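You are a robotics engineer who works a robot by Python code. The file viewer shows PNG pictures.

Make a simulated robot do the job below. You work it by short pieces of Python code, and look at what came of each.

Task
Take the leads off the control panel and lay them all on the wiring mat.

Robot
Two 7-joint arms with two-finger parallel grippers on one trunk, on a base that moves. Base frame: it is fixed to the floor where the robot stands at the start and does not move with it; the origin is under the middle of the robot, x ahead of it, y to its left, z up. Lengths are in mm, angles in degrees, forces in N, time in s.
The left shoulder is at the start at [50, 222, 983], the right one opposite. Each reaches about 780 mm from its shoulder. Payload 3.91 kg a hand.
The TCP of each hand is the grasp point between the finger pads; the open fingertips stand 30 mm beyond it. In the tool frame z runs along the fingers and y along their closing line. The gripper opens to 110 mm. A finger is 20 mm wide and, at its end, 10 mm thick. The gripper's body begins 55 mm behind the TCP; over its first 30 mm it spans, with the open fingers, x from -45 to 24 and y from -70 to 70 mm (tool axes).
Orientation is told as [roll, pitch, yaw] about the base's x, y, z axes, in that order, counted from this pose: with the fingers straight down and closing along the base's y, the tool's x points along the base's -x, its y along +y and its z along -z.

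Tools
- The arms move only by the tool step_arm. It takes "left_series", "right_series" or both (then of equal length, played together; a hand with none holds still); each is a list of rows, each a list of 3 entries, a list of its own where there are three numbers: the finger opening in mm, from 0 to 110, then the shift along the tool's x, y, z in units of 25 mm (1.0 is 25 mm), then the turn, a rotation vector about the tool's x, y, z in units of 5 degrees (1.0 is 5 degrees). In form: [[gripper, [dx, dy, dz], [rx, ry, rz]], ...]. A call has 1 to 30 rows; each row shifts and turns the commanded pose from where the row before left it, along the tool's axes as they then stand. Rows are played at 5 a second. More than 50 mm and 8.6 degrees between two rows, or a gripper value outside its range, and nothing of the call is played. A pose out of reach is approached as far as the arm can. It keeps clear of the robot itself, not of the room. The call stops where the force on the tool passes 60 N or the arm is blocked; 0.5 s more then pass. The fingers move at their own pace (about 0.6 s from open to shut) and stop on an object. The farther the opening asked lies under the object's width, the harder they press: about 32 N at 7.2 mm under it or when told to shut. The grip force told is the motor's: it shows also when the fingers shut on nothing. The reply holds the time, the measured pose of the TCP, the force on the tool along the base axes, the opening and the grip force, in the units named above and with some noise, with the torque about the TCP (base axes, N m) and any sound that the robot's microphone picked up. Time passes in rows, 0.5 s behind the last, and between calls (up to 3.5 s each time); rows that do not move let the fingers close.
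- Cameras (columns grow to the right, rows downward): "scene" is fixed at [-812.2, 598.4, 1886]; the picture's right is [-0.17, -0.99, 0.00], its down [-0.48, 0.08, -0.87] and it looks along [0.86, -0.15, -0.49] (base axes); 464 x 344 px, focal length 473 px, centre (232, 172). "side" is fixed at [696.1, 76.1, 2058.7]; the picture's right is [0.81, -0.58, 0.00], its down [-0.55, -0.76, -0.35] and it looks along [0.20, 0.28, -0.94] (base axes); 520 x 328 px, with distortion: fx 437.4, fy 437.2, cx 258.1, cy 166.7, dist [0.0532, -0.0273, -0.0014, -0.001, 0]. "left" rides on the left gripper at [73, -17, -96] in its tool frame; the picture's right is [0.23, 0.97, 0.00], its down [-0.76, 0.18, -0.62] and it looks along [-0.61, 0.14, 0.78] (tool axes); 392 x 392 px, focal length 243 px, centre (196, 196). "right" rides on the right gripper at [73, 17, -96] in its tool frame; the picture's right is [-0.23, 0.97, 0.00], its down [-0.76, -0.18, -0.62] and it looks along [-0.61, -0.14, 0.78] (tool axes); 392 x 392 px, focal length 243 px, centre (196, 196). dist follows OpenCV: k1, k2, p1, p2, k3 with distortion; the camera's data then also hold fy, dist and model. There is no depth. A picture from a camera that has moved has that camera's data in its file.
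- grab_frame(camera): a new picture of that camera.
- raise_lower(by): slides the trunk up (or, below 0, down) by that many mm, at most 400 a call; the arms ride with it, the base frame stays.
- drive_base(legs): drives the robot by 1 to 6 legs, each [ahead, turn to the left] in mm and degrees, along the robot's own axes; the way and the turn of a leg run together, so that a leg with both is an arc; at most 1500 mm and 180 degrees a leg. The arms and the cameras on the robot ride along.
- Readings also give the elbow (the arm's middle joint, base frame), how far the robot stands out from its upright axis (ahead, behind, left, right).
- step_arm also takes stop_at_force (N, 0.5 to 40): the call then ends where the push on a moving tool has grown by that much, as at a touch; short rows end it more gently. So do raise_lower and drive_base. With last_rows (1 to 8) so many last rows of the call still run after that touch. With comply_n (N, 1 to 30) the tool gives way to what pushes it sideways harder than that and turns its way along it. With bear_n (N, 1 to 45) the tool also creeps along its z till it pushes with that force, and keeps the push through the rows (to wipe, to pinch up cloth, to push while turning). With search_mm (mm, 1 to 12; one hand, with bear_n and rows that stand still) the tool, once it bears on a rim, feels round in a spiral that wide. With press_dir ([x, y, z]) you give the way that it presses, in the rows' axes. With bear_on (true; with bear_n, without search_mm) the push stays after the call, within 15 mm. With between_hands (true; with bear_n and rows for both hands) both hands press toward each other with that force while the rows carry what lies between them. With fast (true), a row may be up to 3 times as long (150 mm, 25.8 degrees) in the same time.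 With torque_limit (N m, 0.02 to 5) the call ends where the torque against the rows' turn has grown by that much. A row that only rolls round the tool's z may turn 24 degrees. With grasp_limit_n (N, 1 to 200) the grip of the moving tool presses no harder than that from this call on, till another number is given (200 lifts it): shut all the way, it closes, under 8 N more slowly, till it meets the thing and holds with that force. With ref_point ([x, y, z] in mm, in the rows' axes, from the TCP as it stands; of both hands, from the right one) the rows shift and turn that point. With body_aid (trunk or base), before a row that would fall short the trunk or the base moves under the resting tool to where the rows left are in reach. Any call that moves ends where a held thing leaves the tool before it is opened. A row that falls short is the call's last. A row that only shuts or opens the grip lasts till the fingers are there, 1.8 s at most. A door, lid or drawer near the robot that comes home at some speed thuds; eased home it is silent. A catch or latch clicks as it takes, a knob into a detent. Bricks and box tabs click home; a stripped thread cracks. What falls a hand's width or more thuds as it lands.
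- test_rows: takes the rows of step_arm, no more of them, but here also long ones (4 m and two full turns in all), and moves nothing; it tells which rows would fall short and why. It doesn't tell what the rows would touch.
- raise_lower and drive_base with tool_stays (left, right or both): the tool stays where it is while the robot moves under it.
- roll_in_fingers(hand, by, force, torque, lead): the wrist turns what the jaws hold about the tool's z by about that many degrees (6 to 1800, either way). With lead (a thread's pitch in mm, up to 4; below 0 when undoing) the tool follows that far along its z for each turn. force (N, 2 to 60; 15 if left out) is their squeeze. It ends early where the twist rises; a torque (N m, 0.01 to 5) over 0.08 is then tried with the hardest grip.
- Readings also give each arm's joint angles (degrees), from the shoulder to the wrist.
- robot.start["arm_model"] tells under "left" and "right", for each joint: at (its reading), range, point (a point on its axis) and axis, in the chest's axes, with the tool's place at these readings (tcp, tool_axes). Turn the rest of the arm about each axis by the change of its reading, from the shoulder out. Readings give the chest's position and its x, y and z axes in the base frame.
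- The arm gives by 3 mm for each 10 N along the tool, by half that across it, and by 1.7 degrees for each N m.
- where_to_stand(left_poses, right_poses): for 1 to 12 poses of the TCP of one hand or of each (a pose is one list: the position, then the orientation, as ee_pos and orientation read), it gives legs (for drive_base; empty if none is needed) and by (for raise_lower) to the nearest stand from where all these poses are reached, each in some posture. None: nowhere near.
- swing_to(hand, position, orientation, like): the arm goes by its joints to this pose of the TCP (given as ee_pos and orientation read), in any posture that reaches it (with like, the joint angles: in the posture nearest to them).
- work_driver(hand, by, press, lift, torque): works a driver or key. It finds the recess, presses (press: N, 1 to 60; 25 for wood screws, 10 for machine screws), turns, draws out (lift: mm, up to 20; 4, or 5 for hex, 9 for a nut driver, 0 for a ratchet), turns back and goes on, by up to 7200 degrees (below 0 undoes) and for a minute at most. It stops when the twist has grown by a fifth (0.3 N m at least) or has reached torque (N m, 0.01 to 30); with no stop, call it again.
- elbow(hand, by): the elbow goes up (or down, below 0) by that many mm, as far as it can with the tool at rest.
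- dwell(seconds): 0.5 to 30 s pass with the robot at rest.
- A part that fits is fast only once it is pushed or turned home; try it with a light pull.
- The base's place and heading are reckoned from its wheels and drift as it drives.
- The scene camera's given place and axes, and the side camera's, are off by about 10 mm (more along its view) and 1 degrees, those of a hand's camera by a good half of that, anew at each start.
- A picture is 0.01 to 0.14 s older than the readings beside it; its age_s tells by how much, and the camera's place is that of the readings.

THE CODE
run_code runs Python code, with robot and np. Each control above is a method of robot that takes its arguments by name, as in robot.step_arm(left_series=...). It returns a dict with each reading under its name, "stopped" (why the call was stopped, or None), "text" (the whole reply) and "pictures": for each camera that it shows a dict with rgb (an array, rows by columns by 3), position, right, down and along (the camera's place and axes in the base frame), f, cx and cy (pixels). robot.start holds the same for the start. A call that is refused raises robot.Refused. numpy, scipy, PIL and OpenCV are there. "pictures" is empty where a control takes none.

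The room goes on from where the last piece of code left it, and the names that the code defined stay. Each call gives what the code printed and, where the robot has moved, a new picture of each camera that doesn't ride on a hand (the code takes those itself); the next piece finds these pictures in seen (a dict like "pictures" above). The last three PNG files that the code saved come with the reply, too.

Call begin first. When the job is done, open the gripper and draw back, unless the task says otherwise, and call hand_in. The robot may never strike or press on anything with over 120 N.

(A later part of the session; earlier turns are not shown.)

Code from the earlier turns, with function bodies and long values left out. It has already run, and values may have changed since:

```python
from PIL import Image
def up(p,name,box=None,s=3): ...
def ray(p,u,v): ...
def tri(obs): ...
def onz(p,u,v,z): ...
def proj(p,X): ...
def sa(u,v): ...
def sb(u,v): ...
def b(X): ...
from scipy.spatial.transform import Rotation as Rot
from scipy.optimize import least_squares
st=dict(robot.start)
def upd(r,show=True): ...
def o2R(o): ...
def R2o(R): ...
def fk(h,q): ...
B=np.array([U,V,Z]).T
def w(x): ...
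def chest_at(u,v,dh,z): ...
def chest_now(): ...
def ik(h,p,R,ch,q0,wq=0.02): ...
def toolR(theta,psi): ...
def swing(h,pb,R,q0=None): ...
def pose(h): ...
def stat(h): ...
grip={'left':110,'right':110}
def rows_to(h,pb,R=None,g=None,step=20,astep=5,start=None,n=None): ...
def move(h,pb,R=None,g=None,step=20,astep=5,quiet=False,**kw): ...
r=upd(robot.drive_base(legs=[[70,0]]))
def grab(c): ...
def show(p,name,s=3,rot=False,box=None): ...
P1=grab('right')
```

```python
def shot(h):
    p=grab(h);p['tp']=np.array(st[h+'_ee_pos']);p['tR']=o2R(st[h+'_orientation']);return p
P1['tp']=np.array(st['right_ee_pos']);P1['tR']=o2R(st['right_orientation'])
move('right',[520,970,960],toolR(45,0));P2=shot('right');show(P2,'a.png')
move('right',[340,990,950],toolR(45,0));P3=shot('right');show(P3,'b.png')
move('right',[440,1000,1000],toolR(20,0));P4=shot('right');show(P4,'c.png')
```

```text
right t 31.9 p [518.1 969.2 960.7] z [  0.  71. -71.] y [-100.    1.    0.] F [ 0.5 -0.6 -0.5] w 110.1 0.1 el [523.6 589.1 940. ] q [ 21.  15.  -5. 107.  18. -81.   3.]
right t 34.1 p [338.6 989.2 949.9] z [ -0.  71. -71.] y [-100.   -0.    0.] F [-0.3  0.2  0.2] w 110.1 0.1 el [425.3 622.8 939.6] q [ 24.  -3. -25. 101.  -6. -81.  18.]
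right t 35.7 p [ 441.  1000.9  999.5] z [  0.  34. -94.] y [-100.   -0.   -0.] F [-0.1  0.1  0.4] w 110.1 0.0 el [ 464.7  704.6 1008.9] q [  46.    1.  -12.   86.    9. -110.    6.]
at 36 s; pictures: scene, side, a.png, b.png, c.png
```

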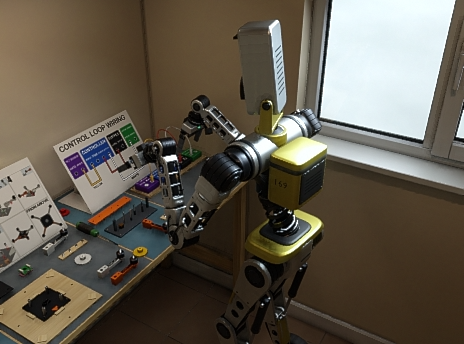

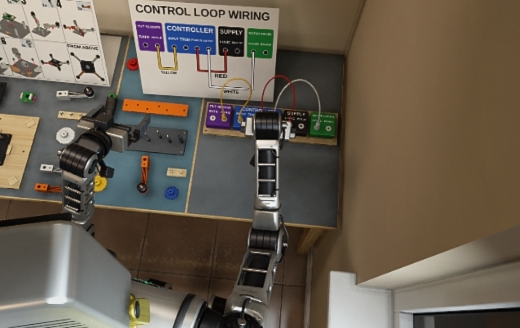

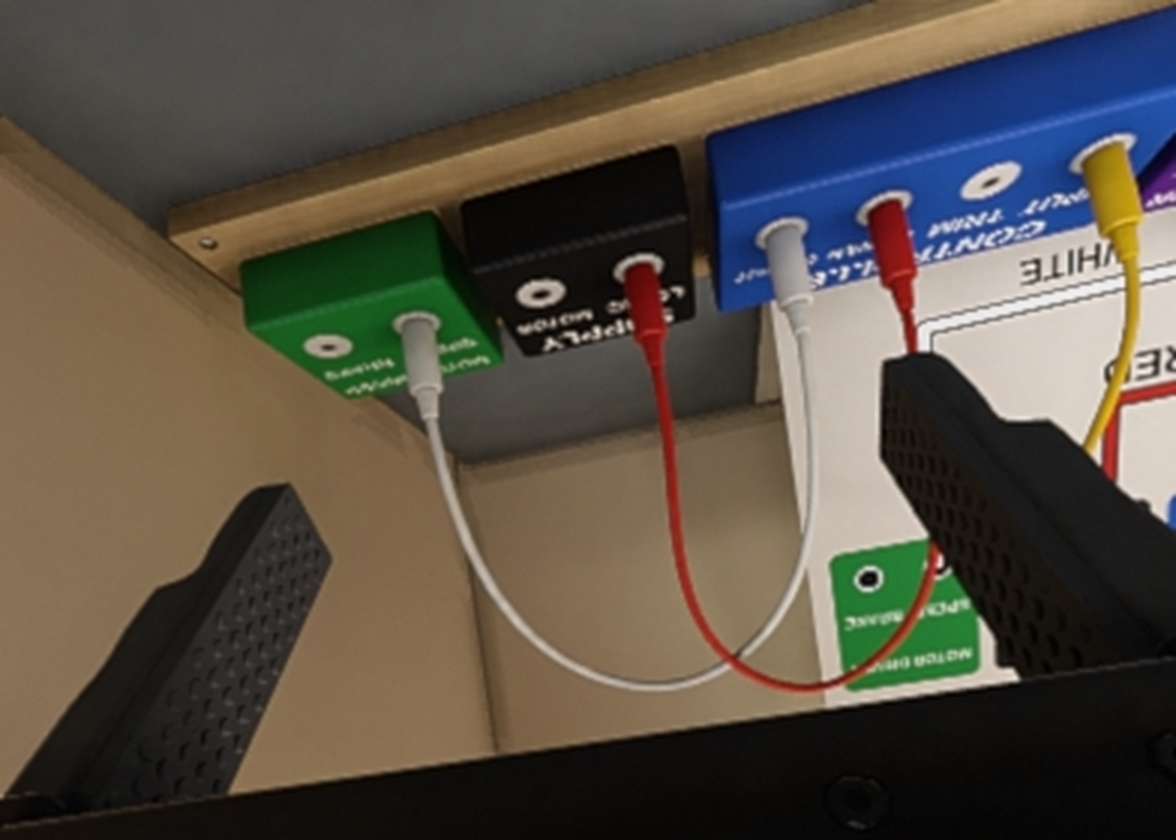

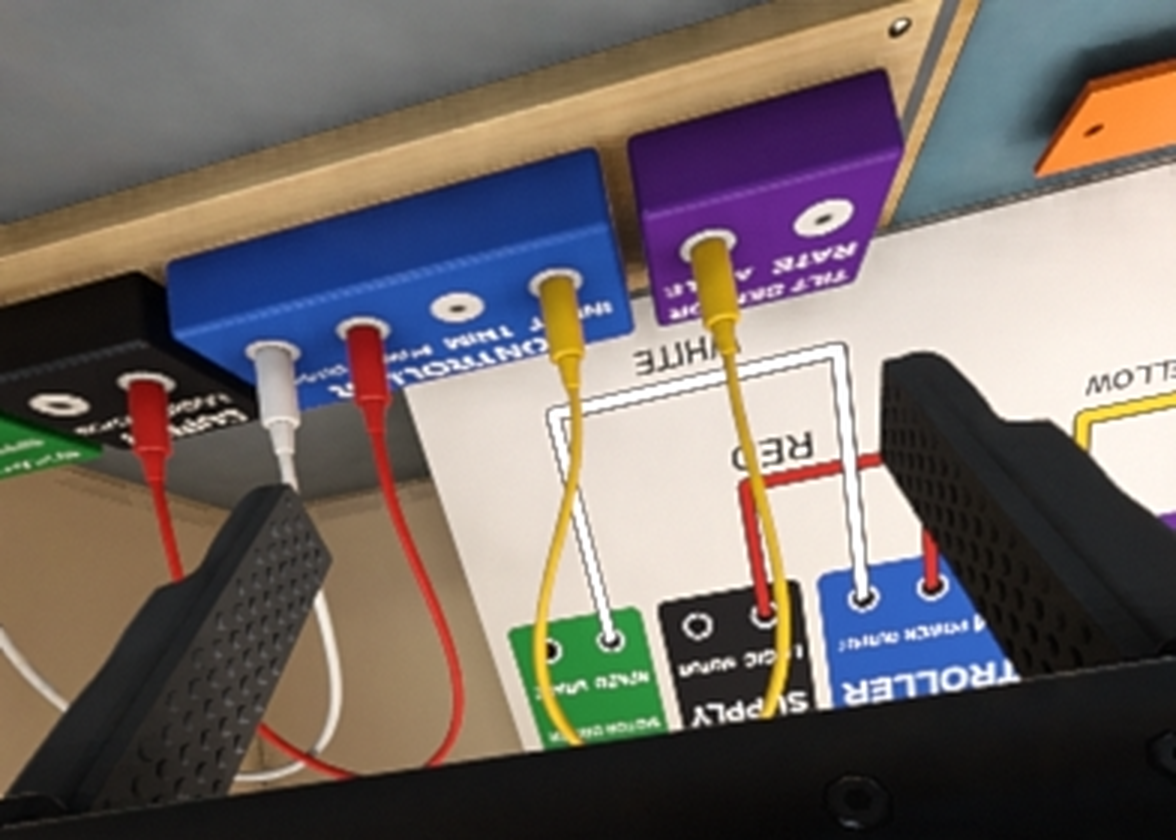

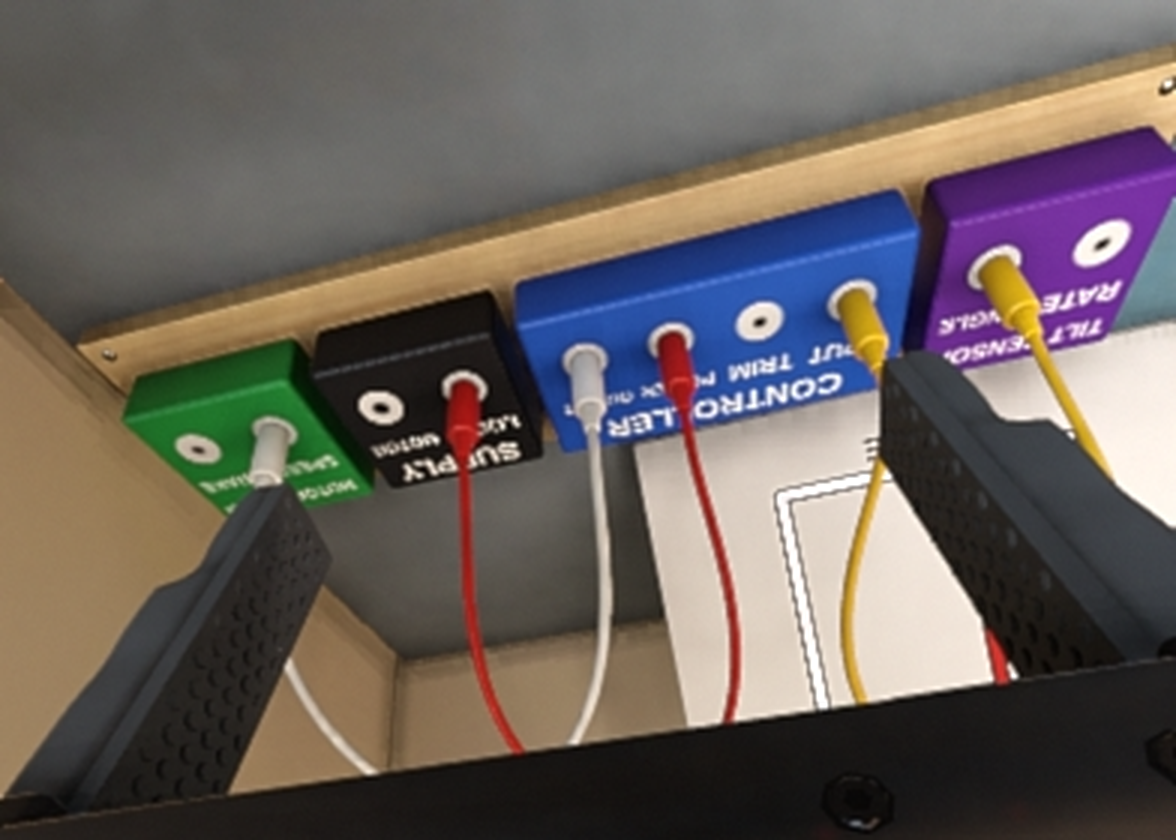

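```python
obs={0:dict(s0=(908,175),y1=(823,195),y2=(708,225),trim=(633,242),r1=(560,261),w1=(490,277),r2=(390,301),motor=(320,318),w2=(231,341),brake=(167,356),scL=(971,37),scR=(67,280),
 ty1=(831,248),ty2=(715,272),tr1=(569,310),tw1=(497,325),tr2=(395,347),tw2=(236,386)),
1:dict(y2=(1103,153),trim=(991,181),r1=(885,208),w1=(782,234),r2=(638,269),motor=(541,293),w2=(416,324),brake=(327,346),scR=(208,243),ty2=(1121,226),tr1=(899,275),tw1=(795,300),tr2=(650,333),tw2=(426,388)),
2:dict(s0=(823,218),y1=(708,246),y2=(555,284),trim=(457,307),r1=(362,331),w1=(272,353),r2=(146,384),motor=(59,405),scL=(899,27),ty1=(720,314),ty2=(567,354),tr1=(372,398),tw1=(281,420),tr2=(151,444)),
3:dict(s0=(1102,244),y1=(995,268),y2=(852,301),trim=(759,322),r1=(670,341),w1=(585,361),r2=(464,388),motor=(380,408),w2=(273,434),brake=(198,449),scR=(109,355),ty1=(1020,313),ty2=(871,347),tr1=(680,385),tw1=(590,407),tr2=(461,433),tw2=(264,475))}
Ps=[P1,P2,P3,P4]
names=list(obs[0].keys())
for n in names:
    X,e=tri([(Ps[i],obs[i][n][0]/3,obs[i][n][1]/3) for i in obs if n in obs[i]]);print(n,b(X),e)
def nomcam(h):
    s=1 if h=='right' else -1
    r=np.array([-0.2285*s,0.9735,0]);a=np.array([-0.6064,-0.1424*s,0.7823]);r/=np.linalg.norm(r);a-=r*(a@r);a/=np.linalg.norm(a)
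    return dict(position=np.array([73,17*s,-96.]),right=r,down=np.cross(a,r),along=a,f=242.9,cx=196,cy=196)
def corr(p,c):
    M=np.array([p['right'],p['down'],p['along']]).T
    q=dict(p);q['position']=np.array(p['position'])+M@c[:3];M2=M@Rot.from_rotvec(np.radians(c[3:6])).as_matrix()
    q['right'],q['down'],q['along']=M2.T;return q
tips=[((10,55,30),(884,362)),((-10,55,30),(881,450)),((10,-55,30),(289,484)),((-10,-55,30),(331,557))]
for X,uv in tips:print(proj(nomcam('right'),X)*3,uv)
for p in Ps:print(p['tR'].T@(p['position']-p['tp']))
```

```text
s0 [ 261.7 1092.7  836.7] [0.5 0.2 0.6]
y1 [ 297.5 1093.2  836.2] [0.5 0.3 0.5]
y2 [ 348.2 1093.1  837. ] [0.4 0.8 0.5 0.1]
trim [ 382.2 1093.6  836.4] [0.7 1.1 0.6 0.4]
r1 [ 416.3 1092.8  837.2] [0.4 1.1 0.7 0.5]
w1 [ 450.1 1093.6  836.6] [0.7 1.2 0.6 0.6]
r2 [ 500.2 1094.2  836. ] [0.7 1.1 0.5 0.9]
motor [ 536.3 1094.5  835.9] [0.8 1.4 0.8 1.5]
w2 [ 584.  1094.   837.1] [1.1 1.1 1.9]
brake [ 619.  1093.6  837. ] [1.1 0.8 1.5]
scL [ 238.8 1065.1  803.1] [0.3 0.3]
scR [ 640.  1059.1  810.2] [1.4 1.  1.9]
ty1 [ 297.9 1094.2  859.7] [0.7 0.7 1.2]
ty2 [ 348.3 1093.8  861. ] [2.3 1.8 0.3 0.9]
tr1 [ 416.2 1093.8  860.8] [0.3 1.  0.5 0.2]
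tw1 [ 450.4 1094.8  860.3] [1.2 1.1 0.3 0.6]
tr2 [ 500.9 1095.   859.1] [1.  2.  1.3 1.6]
tw2 [ 582.5 1091.6  862.4] [1.7 1.  1.5]
[873.1 381.1] (884, 362)
[872.2 475.9] (881, 450)
[311.9 500.6] (289, 484)
[353.9 577. ] (331, 557)
[ 72.3  18.8 -96.4]
[ 72.8  16.9 -94.5]
[ 73.   16.7 -95.6]
[ 75.   16.6 -96. ]
at 36 s; pictures: none, as the robot has not moved
```

```python
X0=np.array([tri([(Ps[i],obs[i][n][0]/3,obs[i][n][1]/3) for i in obs if n in obs[i]])[0] for n in names])
def res(x,wt=1):
    c=x[:6];X=x[30:].reshape(-1,3);r=[]
    for i in obs:
        p=corr(corr(Ps[i],c),x[6+6*i:12+6*i])
        for n,uv in obs[i].items():r+=list((proj(p,X[names.index(n)])-np.array(uv)/3)/0.6)
        r+=list(x[6+6*i:9+6*i]/0.7)+list(x[9+6*i:12+6*i]/0.1)
    pc=corr(nomcam('right'),c)
    for Xt,uv in tips:r+=list(wt*(proj(pc,Xt)-np.array(uv)/3)/1.5)
    r+=list(c[:3]/5)+list(c[3:]/0.6)
    return np.array(r)
for wt in(0,1):
    s=least_squares(res,np.r_[np.zeros(30),X0.ravel()],args=(wt,))
    print(wt,np.round(s.x[:6],2).tolist(),s.cost)
    for Xt,uv in tips:print(proj(corr(nomcam('right'),s.x[:6]),Xt)*3,uv)
    PT={n:b(X) for n,X in zip(names,s.x[30:].reshape(-1,3))}
    print(PT)
CC={'right':s.x[:6].copy()}
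```

```text
0 [1.22, 4.47, 2.76, -0.39, 0.32, -0.33] 10.592281100434091
[869.5 348.1] (884, 362)
[867.8 447.5] (881, 450)
[296.1 469.4] (289, 484)
[339.6 549.6] (331, 557)
{'s0': array([ 261.6, 1096.5,  842.2]), 'y1': array([ 297.5, 1096.8,  842.1]), 'y2': array([ 347.8, 1097.3,  842.5]), 'trim': array([ 381.8, 1097.9,  842.2]), 'r1': array([ 415.8, 1097.2,  843.2]), 'w1': array([ 449.6, 1098.1,  842.9]), 'r2': array([ 499.5, 1099. ,  842.7]), 'motor': array([ 535.4, 1099.4,  842.8]), 'w2': array([ 583.9, 1101.1,  842.5]), 'brake': array([ 619.2, 1101.1,  842.4]), 'scL': array([ 240.9, 1064.5,  812.3]), 'scR': array([ 641. , 1067.1,  815.1]), 'ty1': array([ 297.7, 1097.6,  865.5]), 'ty2': array([ 347.8, 1097.9,  866.7]), 'tr1': array([ 415.6, 1098. ,  866.8]), 'tw1': array([ 449.7, 1099. ,  866.7]), 'tr2': array([ 499.9, 1099.3,  865.9]), 'tw2': array([ 582. , 1098.1,  868.3])}
1 [0.67, 1.91, 6.68, -0.41, 0.35, -0.32] 16.57625920326406
[881.2 355.3] (884, 362)
[878.5 456.8] (881, 450)
[290.5 479.3] (289, 484)
[335.6 560.7] (331, 557)
{'s0': array([ 263. , 1098.3,  839.9]), 'y1': array([ 298.6, 1098.6,  839.8]), 'y2': array([ 348.7, 1099.3,  840.1]), 'trim': array([ 382.5, 1100. ,  839.8]), 'r1': array([ 416.3, 1099.3,  840.7]), 'w1': array([ 449.9, 1100.2,  840.4]), 'r2': array([ 499.6, 1101.1,  840.2]), 'motor': array([ 535.3, 1101.4,  840.3]), 'w2': array([ 583.4, 1102.9,  840.2]), 'brake': array([ 618.6, 1102.9,  840.1]), 'scL': array([ 242.7, 1065.7,  810.8]), 'scR': array([ 640.2, 1069.1,  812.9]), 'ty1': array([ 298.8, 1099.4,  863.1]), 'ty2': array([ 348.6, 1099.9,  864.1]), 'tr1': array([ 416.1, 1100. ,  864.2]), 'tw1': array([ 450. , 1101.1,  864.1]), 'tr2': array([ 500. , 1101.4,  863.2]), 'tw2': array([ 581.6, 1099.9,  865.8])}
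at 36 s; pictures: none, as the robot has not moved
```

```python
move('right',[480,960,900],toolR(10,0),g=30)
P5=shot('right');show(P5,'a.png')
move('right',[480,960,860],toolR(0,0))
r=move('right',[480,960,815],step=3,stop_at_force=3)
print(r['text'])
```

```text
right t 37.3 p [479.7 960.5 899.6] z [  0.  17. -99.] y [-100.   -0.   -0.] F [0.4 0.  0.5] w 30.1 0.0 el [489.6 661.6 972. ] q [  36.    6.  -10.   83.   11. -107.    2.]
right t 38.2 p [479.9 959.4 861.4] z [   0.   -0. -100.] y [-100.    1.   -0.] F [ 0.3 -0.2  1.4] w 30.1 0.0 el [484.5 680.9 984.9] q [  39.    5.  -12.   69.   11. -107.    2.]
STOPPED stopped in row 13 (right hand): the force on the tool changed by as much as was asked; the commanded pose now lies on the row's line, as far along as the tool got
right t 41.2 p [480.1 958.9 830. ] z [   0.   -0. -100.] y [-100.    1.   -0.] F [0.4 0.  0.6] w 30.1 0.0 el [481.4 668.4 980. ] q [  38.    4.  -12.   65.   11. -102.    1.]
time: 41.2
left_ee_pos: [688.4, 668.5, 1080.4]
left_orientation: [-0.2, -55.1, 40.4]
left_force: [-0.5, -0.3, -0.2]
left_moment: [0.01, 0.0, 0.01]
left_gripper_width: 110.0
left_gripper_force: 0.0
left_joint angles: [22.8, 7.8, -9.0, 134.2, 1.7, -101.1, 12.1]
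left_elbow: [434.2, 526.6, 938.0]
right_ee_pos: [994.3, 401.8, 830.0]
right_orientation: [-0.2, 0.1, 48.2]
right_force: [0.3, -0.2, 0.6]
right_moment: [0.03, 0.02, 0.01]
right_gripper_width: 30.1
right_gripper_force: 0.0
right_joint angles: [37.9, 4.4, -11.9, 65.2, 10.8, -101.9, 1.1]
right_elbow: [803.1, 183.0, 980.0]
right joints allow a turn about the tool's z of: [190.0, -190.0]
trunk travel left (down, up): [-445.0, 38.0]
robot x, y, heading: [462.4, 211.6, 40.3]
stands out: [578.0, 293.0, 312.0, 295.0]
chest position: [459.6, 210.9, 1203.0]
chest axes: [[0.7623, 0.6472, 0.0], [-0.6472, 0.7623, 0.0], [0.0, 0.0, 1.0]]
stopped in row 13 (right hand): the force on the tool changed by as much as was asked; the commanded pose now lies on the row's line, as far along as the tool got
at 41 s; pictures: scene, side, a.png
```

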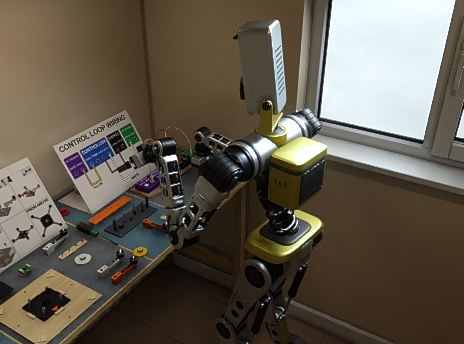

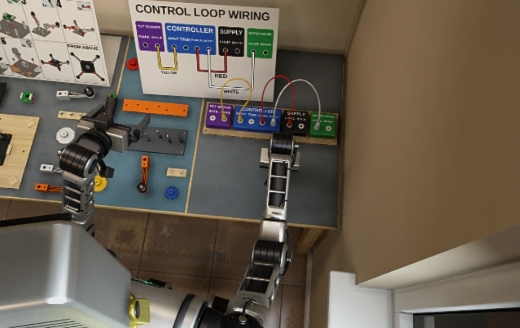

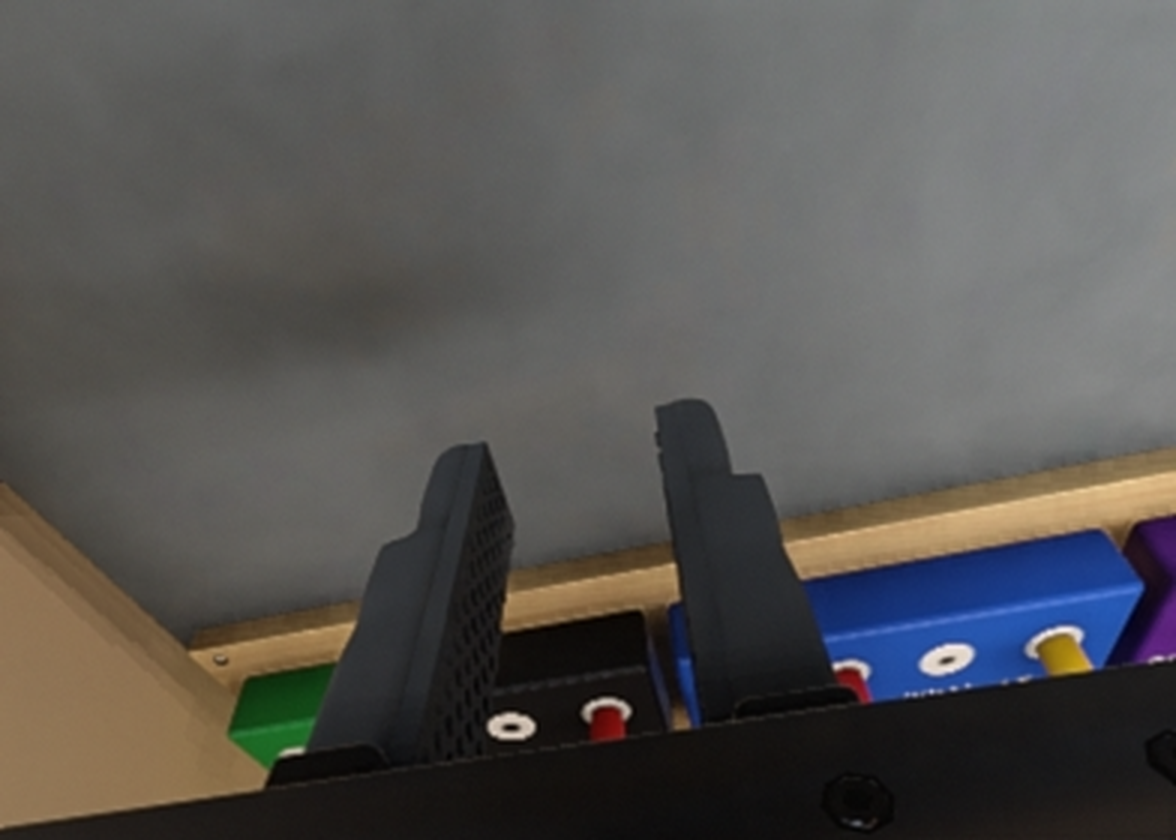

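```python
MAT=800
from PIL import ImageDraw
def cshot(h):
    p=shot(h)
    return corr(p,CC[h]) if h in CC else p
def showo(p,name,pts=(),s=3,box=(0,0,392,280),flip=False):
    im=Image.fromarray(np.asarray(p['rgb']).astype(np.uint8)).crop(box)
    im=im.resize((im.width*s,im.height*s),Image.LANCZOS);d=ImageDraw.Draw(im)
    for X in pts:
        u,v=(proj(p,w(X))-box[:2])*s;d.line([u-6,v,u+6,v],fill='cyan');d.line([u,v-6,u,v+6],fill='cyan')
    im.save(name)
def gpose(n,psi,theta=55,back=0,zc=856,d=22):
    R=toolR(theta,psi);c=(PT[n]+PT['t'+n])/2;c[2]=zc
    return c-(d+back)*(B.T@R[:,2]),R
def centre(h):
    p,R=pose(h);return [p+B.T@R@np.array([0,0,k]) for k in(22,40,60)]
move('right',[480,960,900])
move('right',[350,1000,920],toolR(55,0))
move('right',*gpose('y2',0,back=40),g=32)
Q=cshot('right');showo(Q,'a.png',[PT['y2'],PT['ty2'],PT['y1'],PT['ty1'],PT['trim']]+centre('right'))
```

```text
right t 42.6 p [481.2 958.7 900.8] z [  -1.   -0. -100.] y [-100.    0.    1.] F [-0.1  0.4  0.2] w 30.1 0.0 el [482.6 688.6 995.6] q [  42.    5.  -11.   73.   12. -113.    2.]
right t 45.5 p [ 349.7 1000.6  917.6] z [  0.  82. -58.] y [-100.    0.   -0.] F [ 0.2 -0.1 -0.1] w 30.1 0.1 el [431.1 589.  925.6] q [ 17.  -2. -24.  98. -11. -62.  18.]
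right t 46.6 p [ 348.9 1050.6  893.9] z [  0.  82. -57.] y [-100.    0.    0.] F [ 0.  -0.4  0.3] w 32.1 0.0 el [421.9 621.5 939.2] q [ 24.  -4. -23.  82. -11. -53.  20.]
at 47 s; pictures: scene, side, a.png
```

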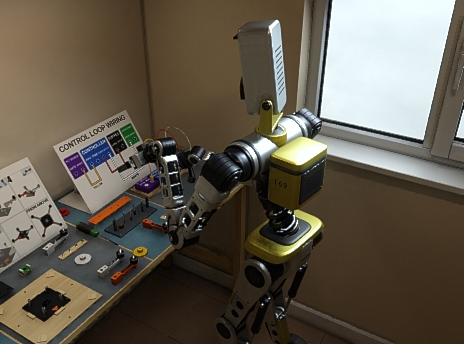

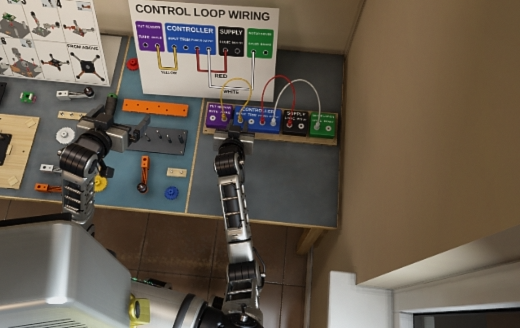

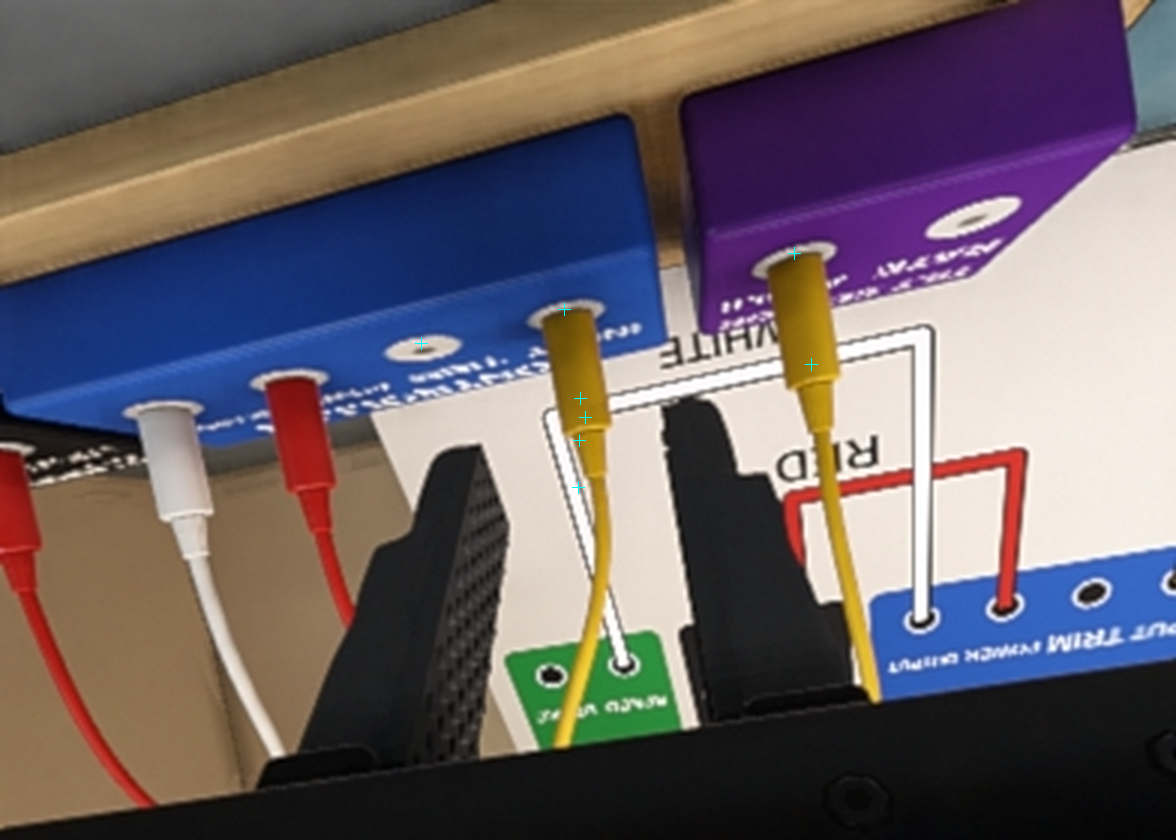

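```python
move('right',*gpose('y2',0,zc=857),step=8)
Q=cshot('right');showo(Q,'a.png',[PT['y2'],PT['ty2'],PT['y1'],PT['ty1'],PT['trim']]+centre('right')[:1])
```

```text
right t 48.0 p [ 348.4 1081.   867.9] z [  0.  82. -58.] y [-100.   -0.   -0.] F [ 0.1 -0.7  0.6] w 32.1 0.0 el [419.4 643.6 955. ] q [ 30.  -6. -22.  69. -10. -46.  20.]
at 48 s; pictures: scene, side, a.png
```

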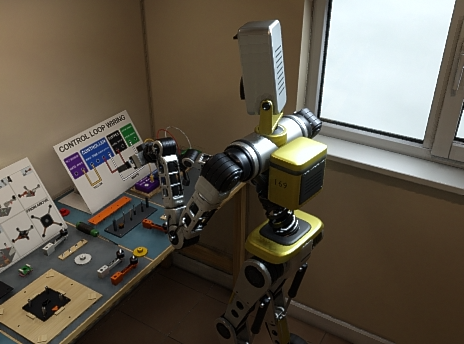

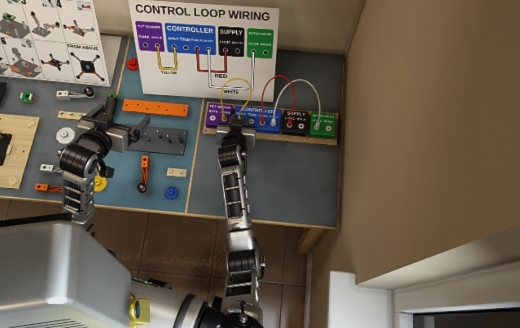

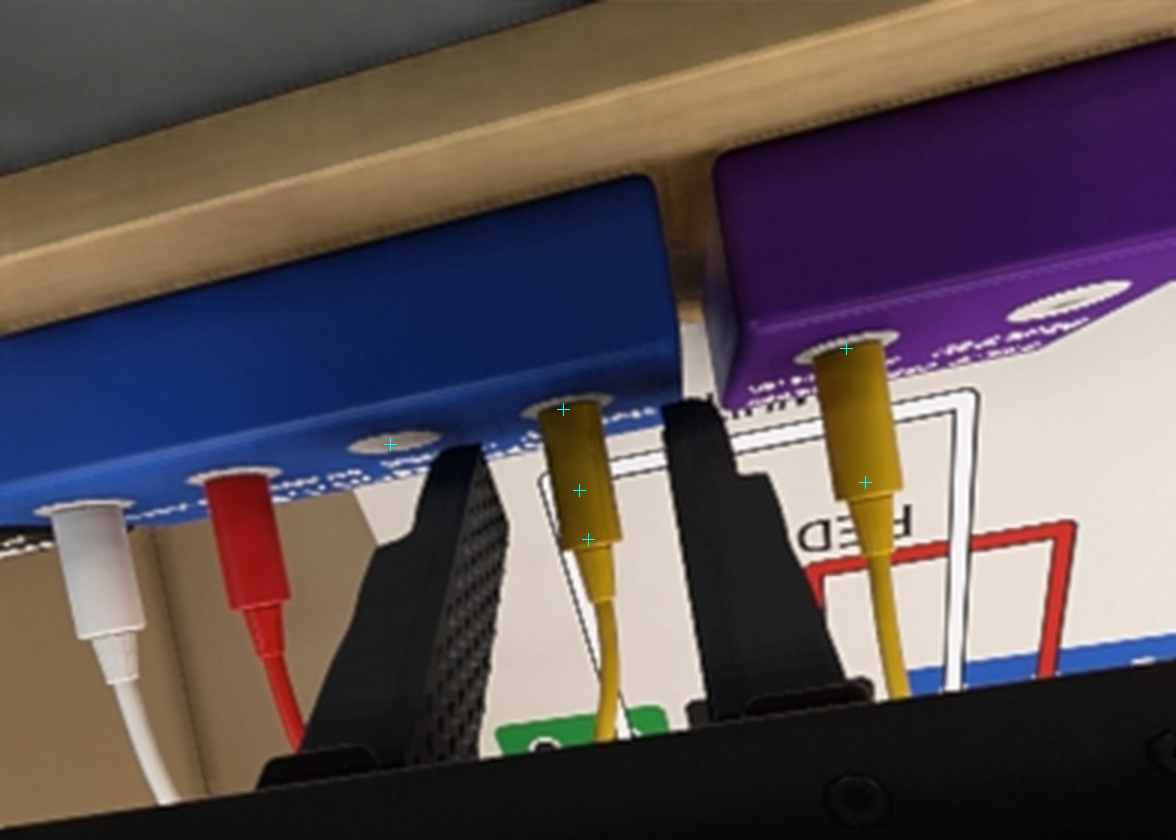

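```python
def setg(h,g,n=3,**kw):
    grip[h]=g;r=upd(robot.step_arm(**{h+'_series':[[g,[0,0,0],[0,0,0]]]*n},**kw));stat(h);return r
def rel(h,d,**kw):return move(h,pose(h)[0]+np.array(d,float),**kw)
setg('right',0)
for k in range(3):
    r=rel('right',[0,0,4],step=2,stop_at_force=25)
    if r['stopped']:break
Q=cshot('right');showo(Q,'a.png',[PT['y2'],PT['ty2'],PT['y1'],PT['ty1'],PT['trim']]+centre('right')[:1])
```

```text
right t 48.9 p [ 348.2 1081.2  868. ] z [  0.  82. -58.] y [-100.    0.   -0.] F [-0.5  0.9 -0.2] w 10.5 31.8 el [418.1 646.1 954.4] q [ 30.  -6. -22.  69. -11. -46.  20.]
right t 49.6 p [ 348.3 1081.4  868.2] z [ -0.  81. -58.] y [-100.   -0.   -0.] F [-0.4  1.  -5.6] w 10.4 31.9 el [421.9 646.  953.9] q [ 30.  -6. -22.  69. -10. -46.  20.]
>> heard: pop
right t 50.5 p [ 348.3 1080.8  881.7] z [ -1.  82. -57.] y [-100.   -1.   -0.] F [-0.1 -0.5  0.3] w 10.5 32.2 el [420.3 646.6 959.8] q [ 30.  -6. -22.  70. -10. -47.  20.]
right t 51.4 p [ 348.6 1081.8  880.3] z [ -0.  82. -57.] y [-100.   -1.   -1.] F [-0.2  1.4 -0.5] w 10.5 32.1 el [419.7 646.1 954.7] q [ 30.  -6. -22.  70. -10. -48.  20.]
at 51 s; pictures: scene, side, a.png
```

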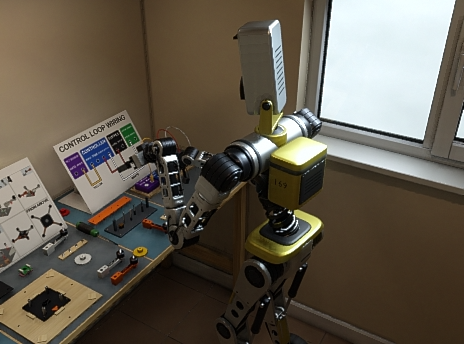

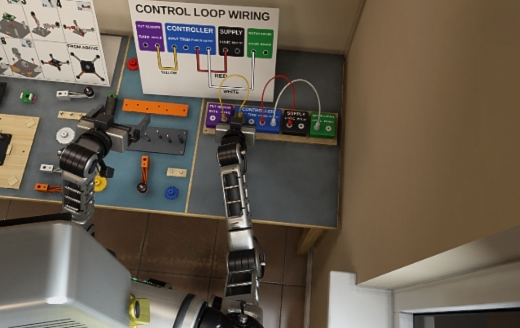

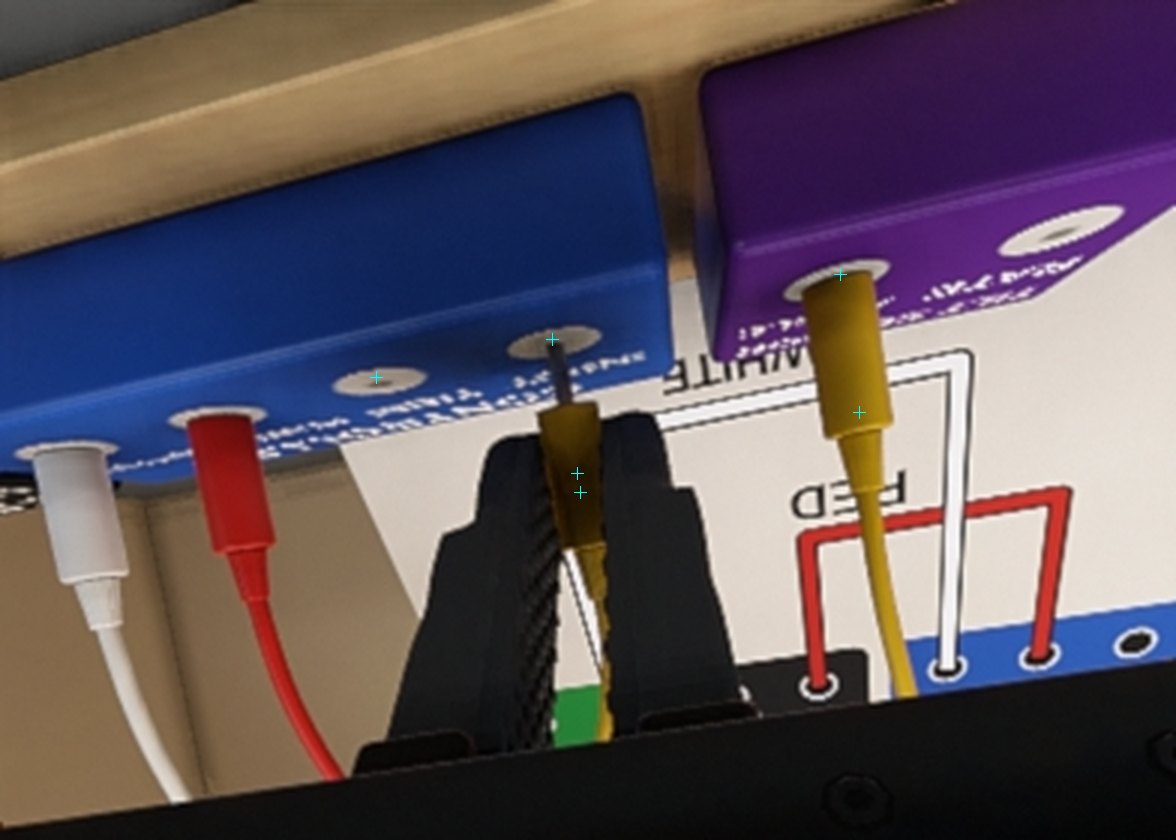

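```python
r=rel('right',[0,0,22],step=5,stop_at_force=15)
Q=cshot('right');showo(Q,'a.png',[PT['y2']])
move('right',[370,1020,915],step=12)
move('right',[455,965,915],toolR(45,15),step=12)
Q=cshot('right');showo(Q,'b.png')
Sd=grab('side');show(Sd,'c.png',5,box=(170,50,370,240))
```

```text
right t 52.8 p [ 348.8 1079.8  902.7] z [ -0.  82. -57.] y [-100.   -1.   -1.] F [0.2 0.6 0.5] w 10.5 32.5 el [420.6 651.4 955.6] q [ 31.  -6. -22.  74.  -9. -52.  18.]
right t 54.4 p [ 368.4 1019.2  914.1] z [ -0.  82. -57.] y [-100.   -1.   -0.] F [-1.   0.3  0.6] w 10.5 32.1 el [438.4 598.3 927.4] q [ 20.  -1. -22.  94.  -7. -60.  16.]
right t 56.6 p [455.2 965.7 914.9] z [-18.  69. -70.] y [-97. -26.  -0.] F [ 0.7 -0.   0.1] w 10.5 32.4 el [536.2 574.9 941. ] q [ 18.  18. -14. 104.  26. -71.  -3.]
at 57 s; pictures: scene, side, a.png, b.png, c.png
```

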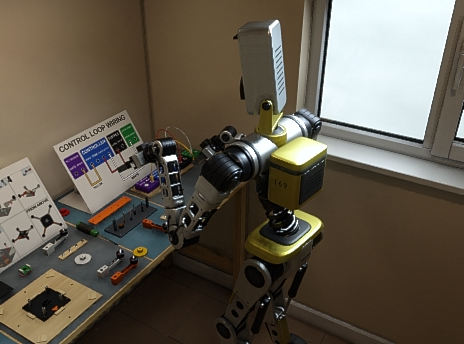

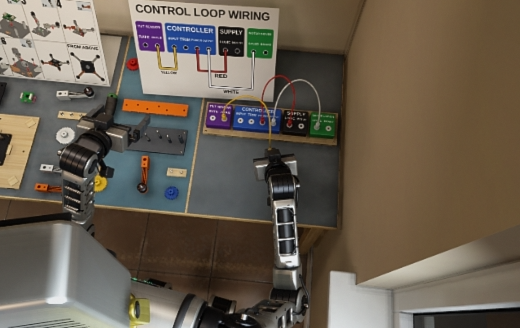

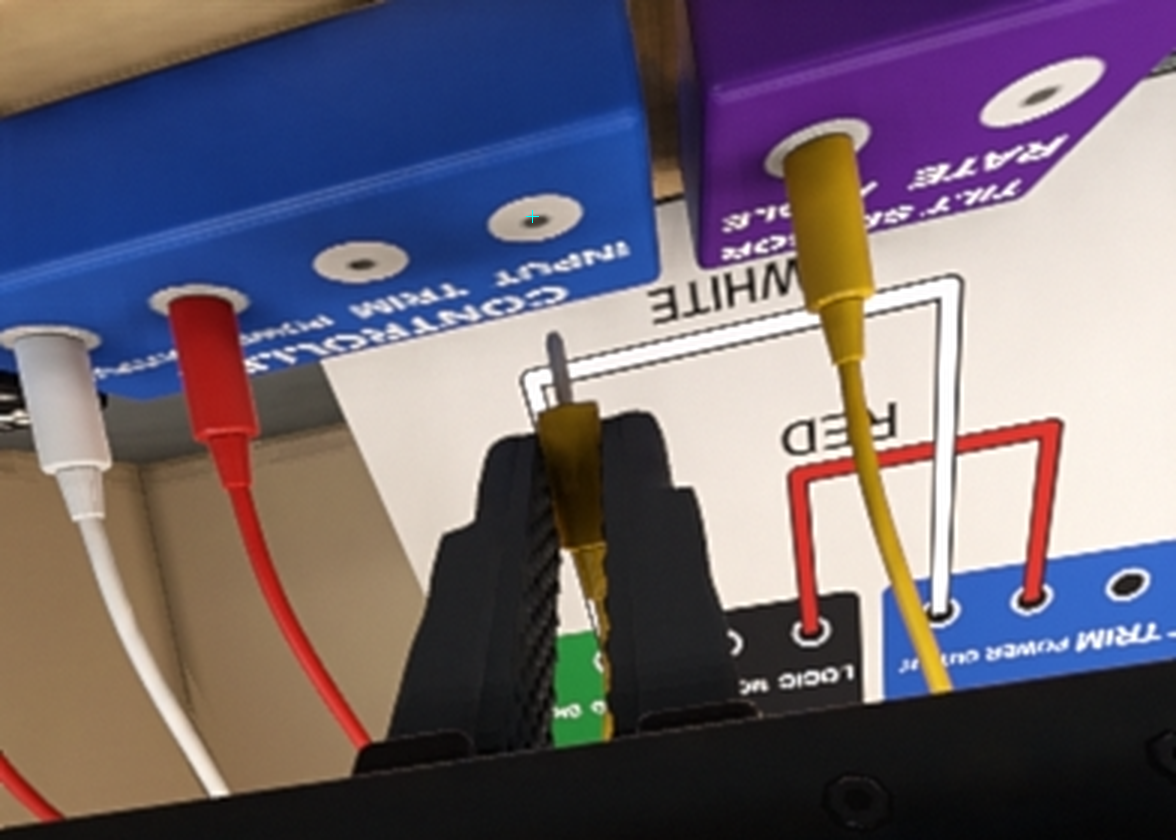

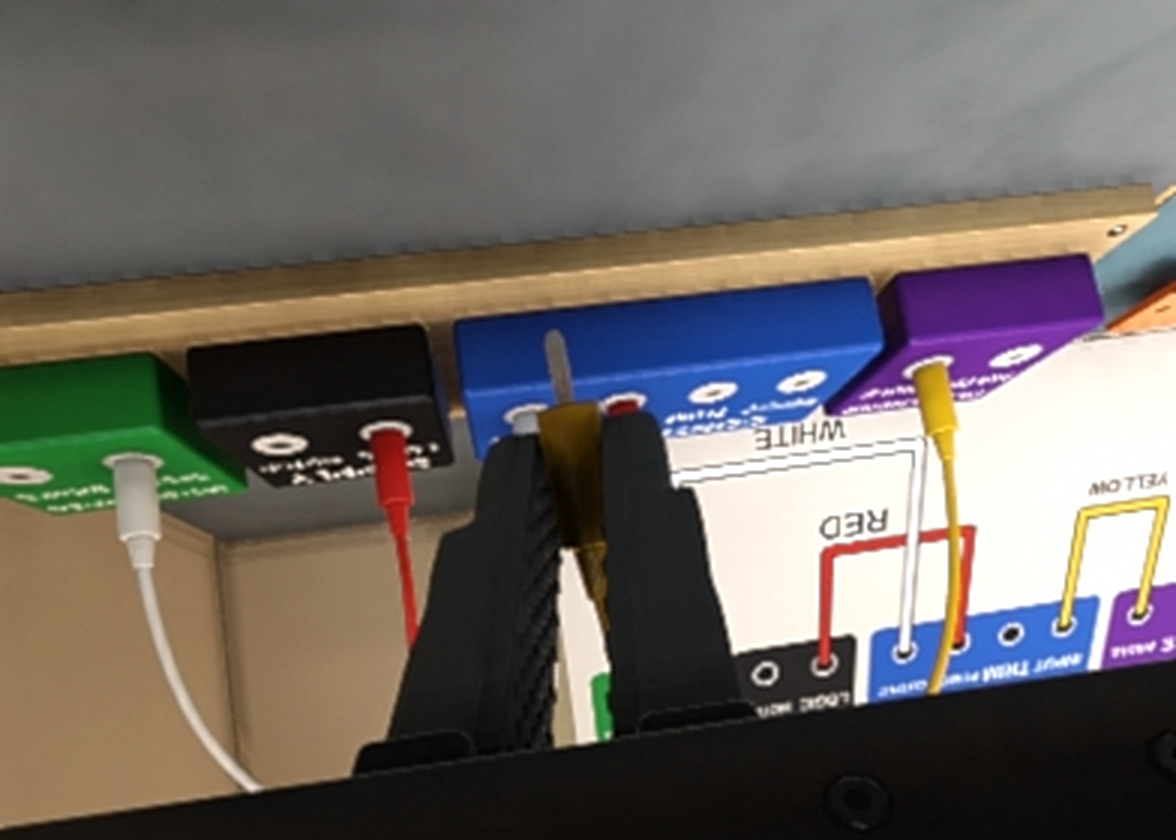

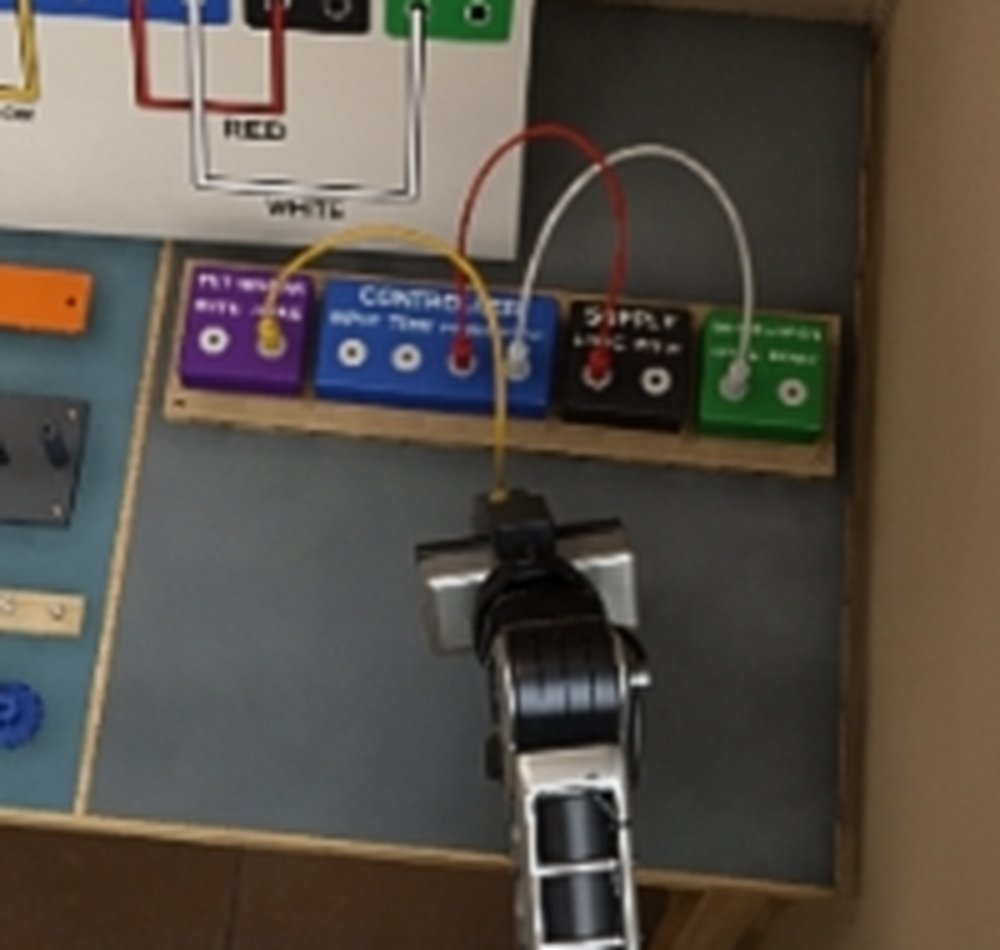

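```python
move('left',[200,960,1020],toolR(45,-15))
L1=shot('left');showo(L1,'a.png',[PT[n] for n in('s0','y1','y2','trim','r1','w1','scL')])
move('left',[270,1010,940],toolR(50,-15))
L2=shot('left');showo(L2,'b.png',[PT[n] for n in('s0','y1','y2','trim','r1','w1','scL')])
```

```text
left t 58.7 p [ 200.2  959.6 1019.7] z [ 18.  69. -70.] y [-97.  25.   0.] F [-0.2 -0.3  1. ] w 110.0 0.0 el [ 37.6 680.4 942.3] q [ 25.  -3. -25. 118.  -7. -99.  17.]
left t 60.4 p [ 270.  1009.2  940.1] z [ 21.  74. -65.] y [-96.  27.  -1.] F [-0.1  0.4 -0.2] w 110.0 0.0 el [ 54.5 673.4 945.3] q [ 25.  -6. -30.  94. -13. -73.  25.]
at 60 s; pictures: scene, side, a.png, b.png
```

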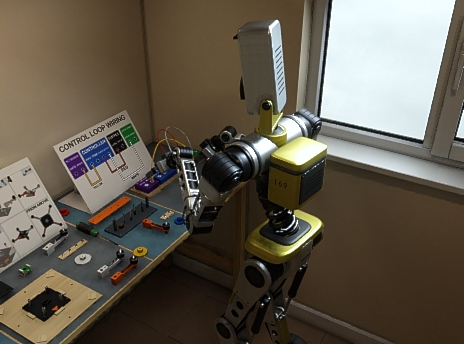

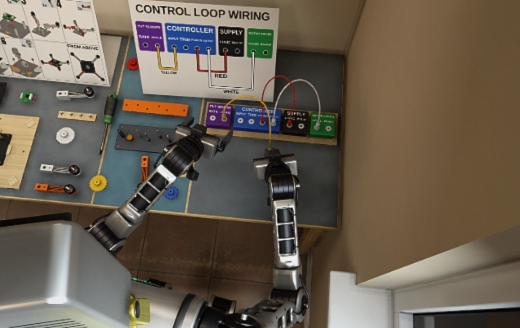

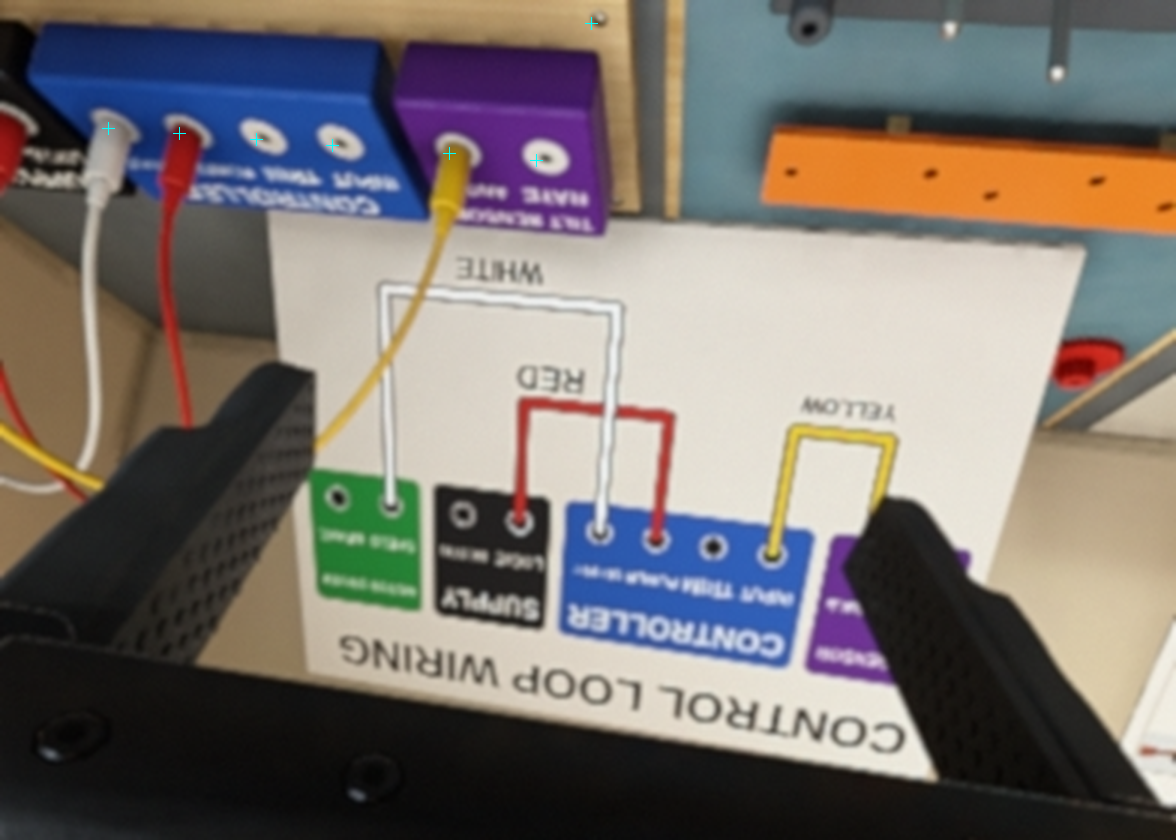

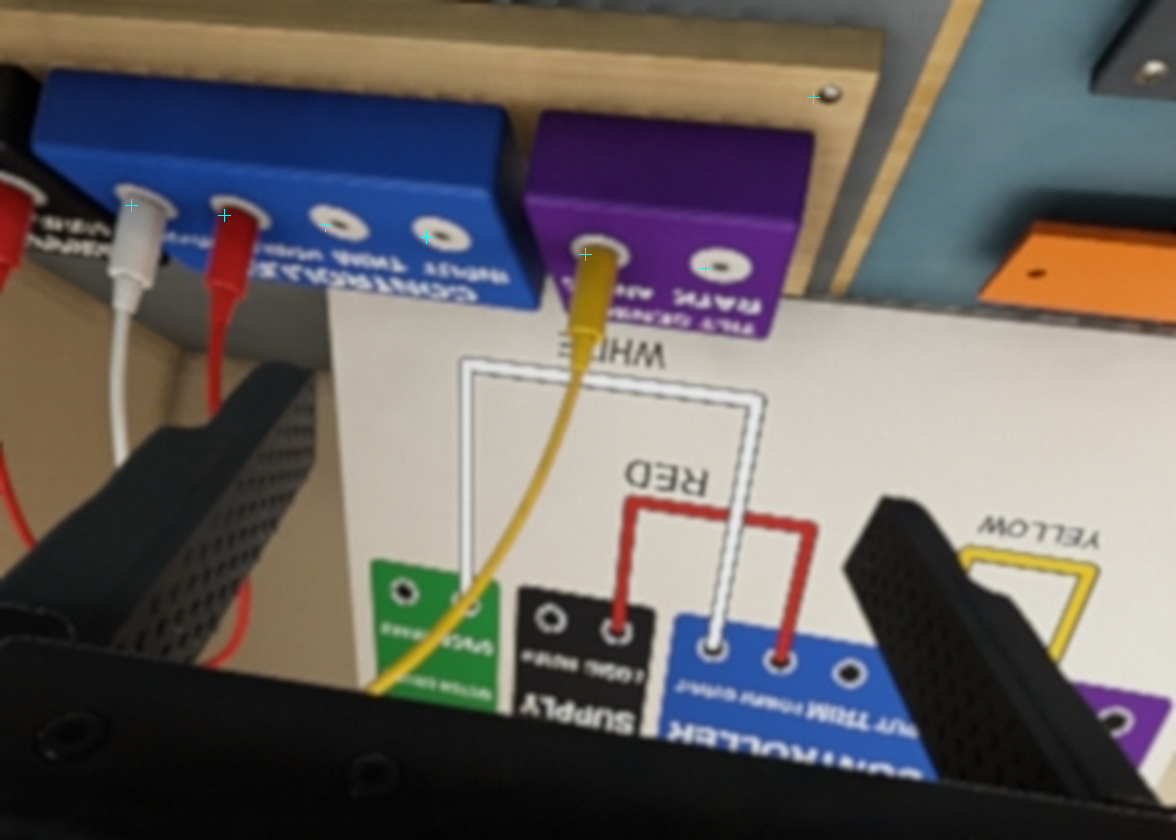

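```python
oL=[(L1,dict(s0=(545,158),y1=(457,151),y2=(340,142),trim=(264,137),r1=(187,131),w1=(114,126),scL=(600,18))),
    (L2,dict(s0=(721,266),y1=(599,252),y2=(441,235),trim=(339,223),r1=(240,213),w1=(145,202),scL=(828,93)))]
tipsL=[((10,55,30),(884,497)),((-10,55,30),(843,568)),((10,-55,30),(315,372)),((-10,-55,30),(314,462))]
def resL(x):
    c=x[:6];r=[]
    for i,(p,o) in enumerate(oL):
        p=corr(corr(p,c),x[6+6*i:12+6*i])
        for n,uv in o.items():r+=list((proj(p,w(PT[n]))-np.array(uv)/3)/0.7)
        r+=list(x[6+6*i:9+6*i]/1)+list(x[9+6*i:12+6*i]/0.1)
    for Xt,uv in tipsL:r+=list((proj(corr(nomcam('left'),c),Xt)-np.array(uv)/3)/1.5)
    return np.r_[r,c[:3]/5,c[3:]/0.6]
s=least_squares(resL,np.zeros(18));print(np.round(s.x,2).tolist(),s.cost);CC['left']=s.x[:6].copy()
for Xt,uv in tipsL:print(proj(corr(nomcam('left'),s.x[:6]),Xt)*3,uv)
for n in('y1','y2','r1','w1','r2','w2'):PT[n][2]=841;PT['t'+n]=PT[n]+[0,0,25]
move('left',*gpose('y1',-15,back=40,zc=857),g=32,step=12)
Q=cshot('left');showo(Q,'a.png',[PT['y2'],PT['y1'],PT['ty1'],PT['s0']]+centre('left'))
```

```text
[-2.52, 2.16, 1.73, 0.29, -0.19, -0.13, 0.34, -0.17, 0.39, -0.0, 0.03, 0.02, -0.46, -0.1, -1.11, 0.02, -0.03, -0.02] 6.295401829335834
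[882.9 493. ] (884, 497)
[839.1 571.1] (843, 568)
[317.  369.9] (315, 372)
[316.6 466.8] (314, 462)
left t 61.9 p [ 284.7 1049.7  893.1] z [ 21.  79. -57.] y [-97.  26.   0.] F [0.2 0.2 0.6] w 32.0 0.1 el [ 57.8 684.9 946.7] q [ 27.  -7. -31.  78. -18. -55.  31.]
at 62 s; pictures: scene, side, a.png
```

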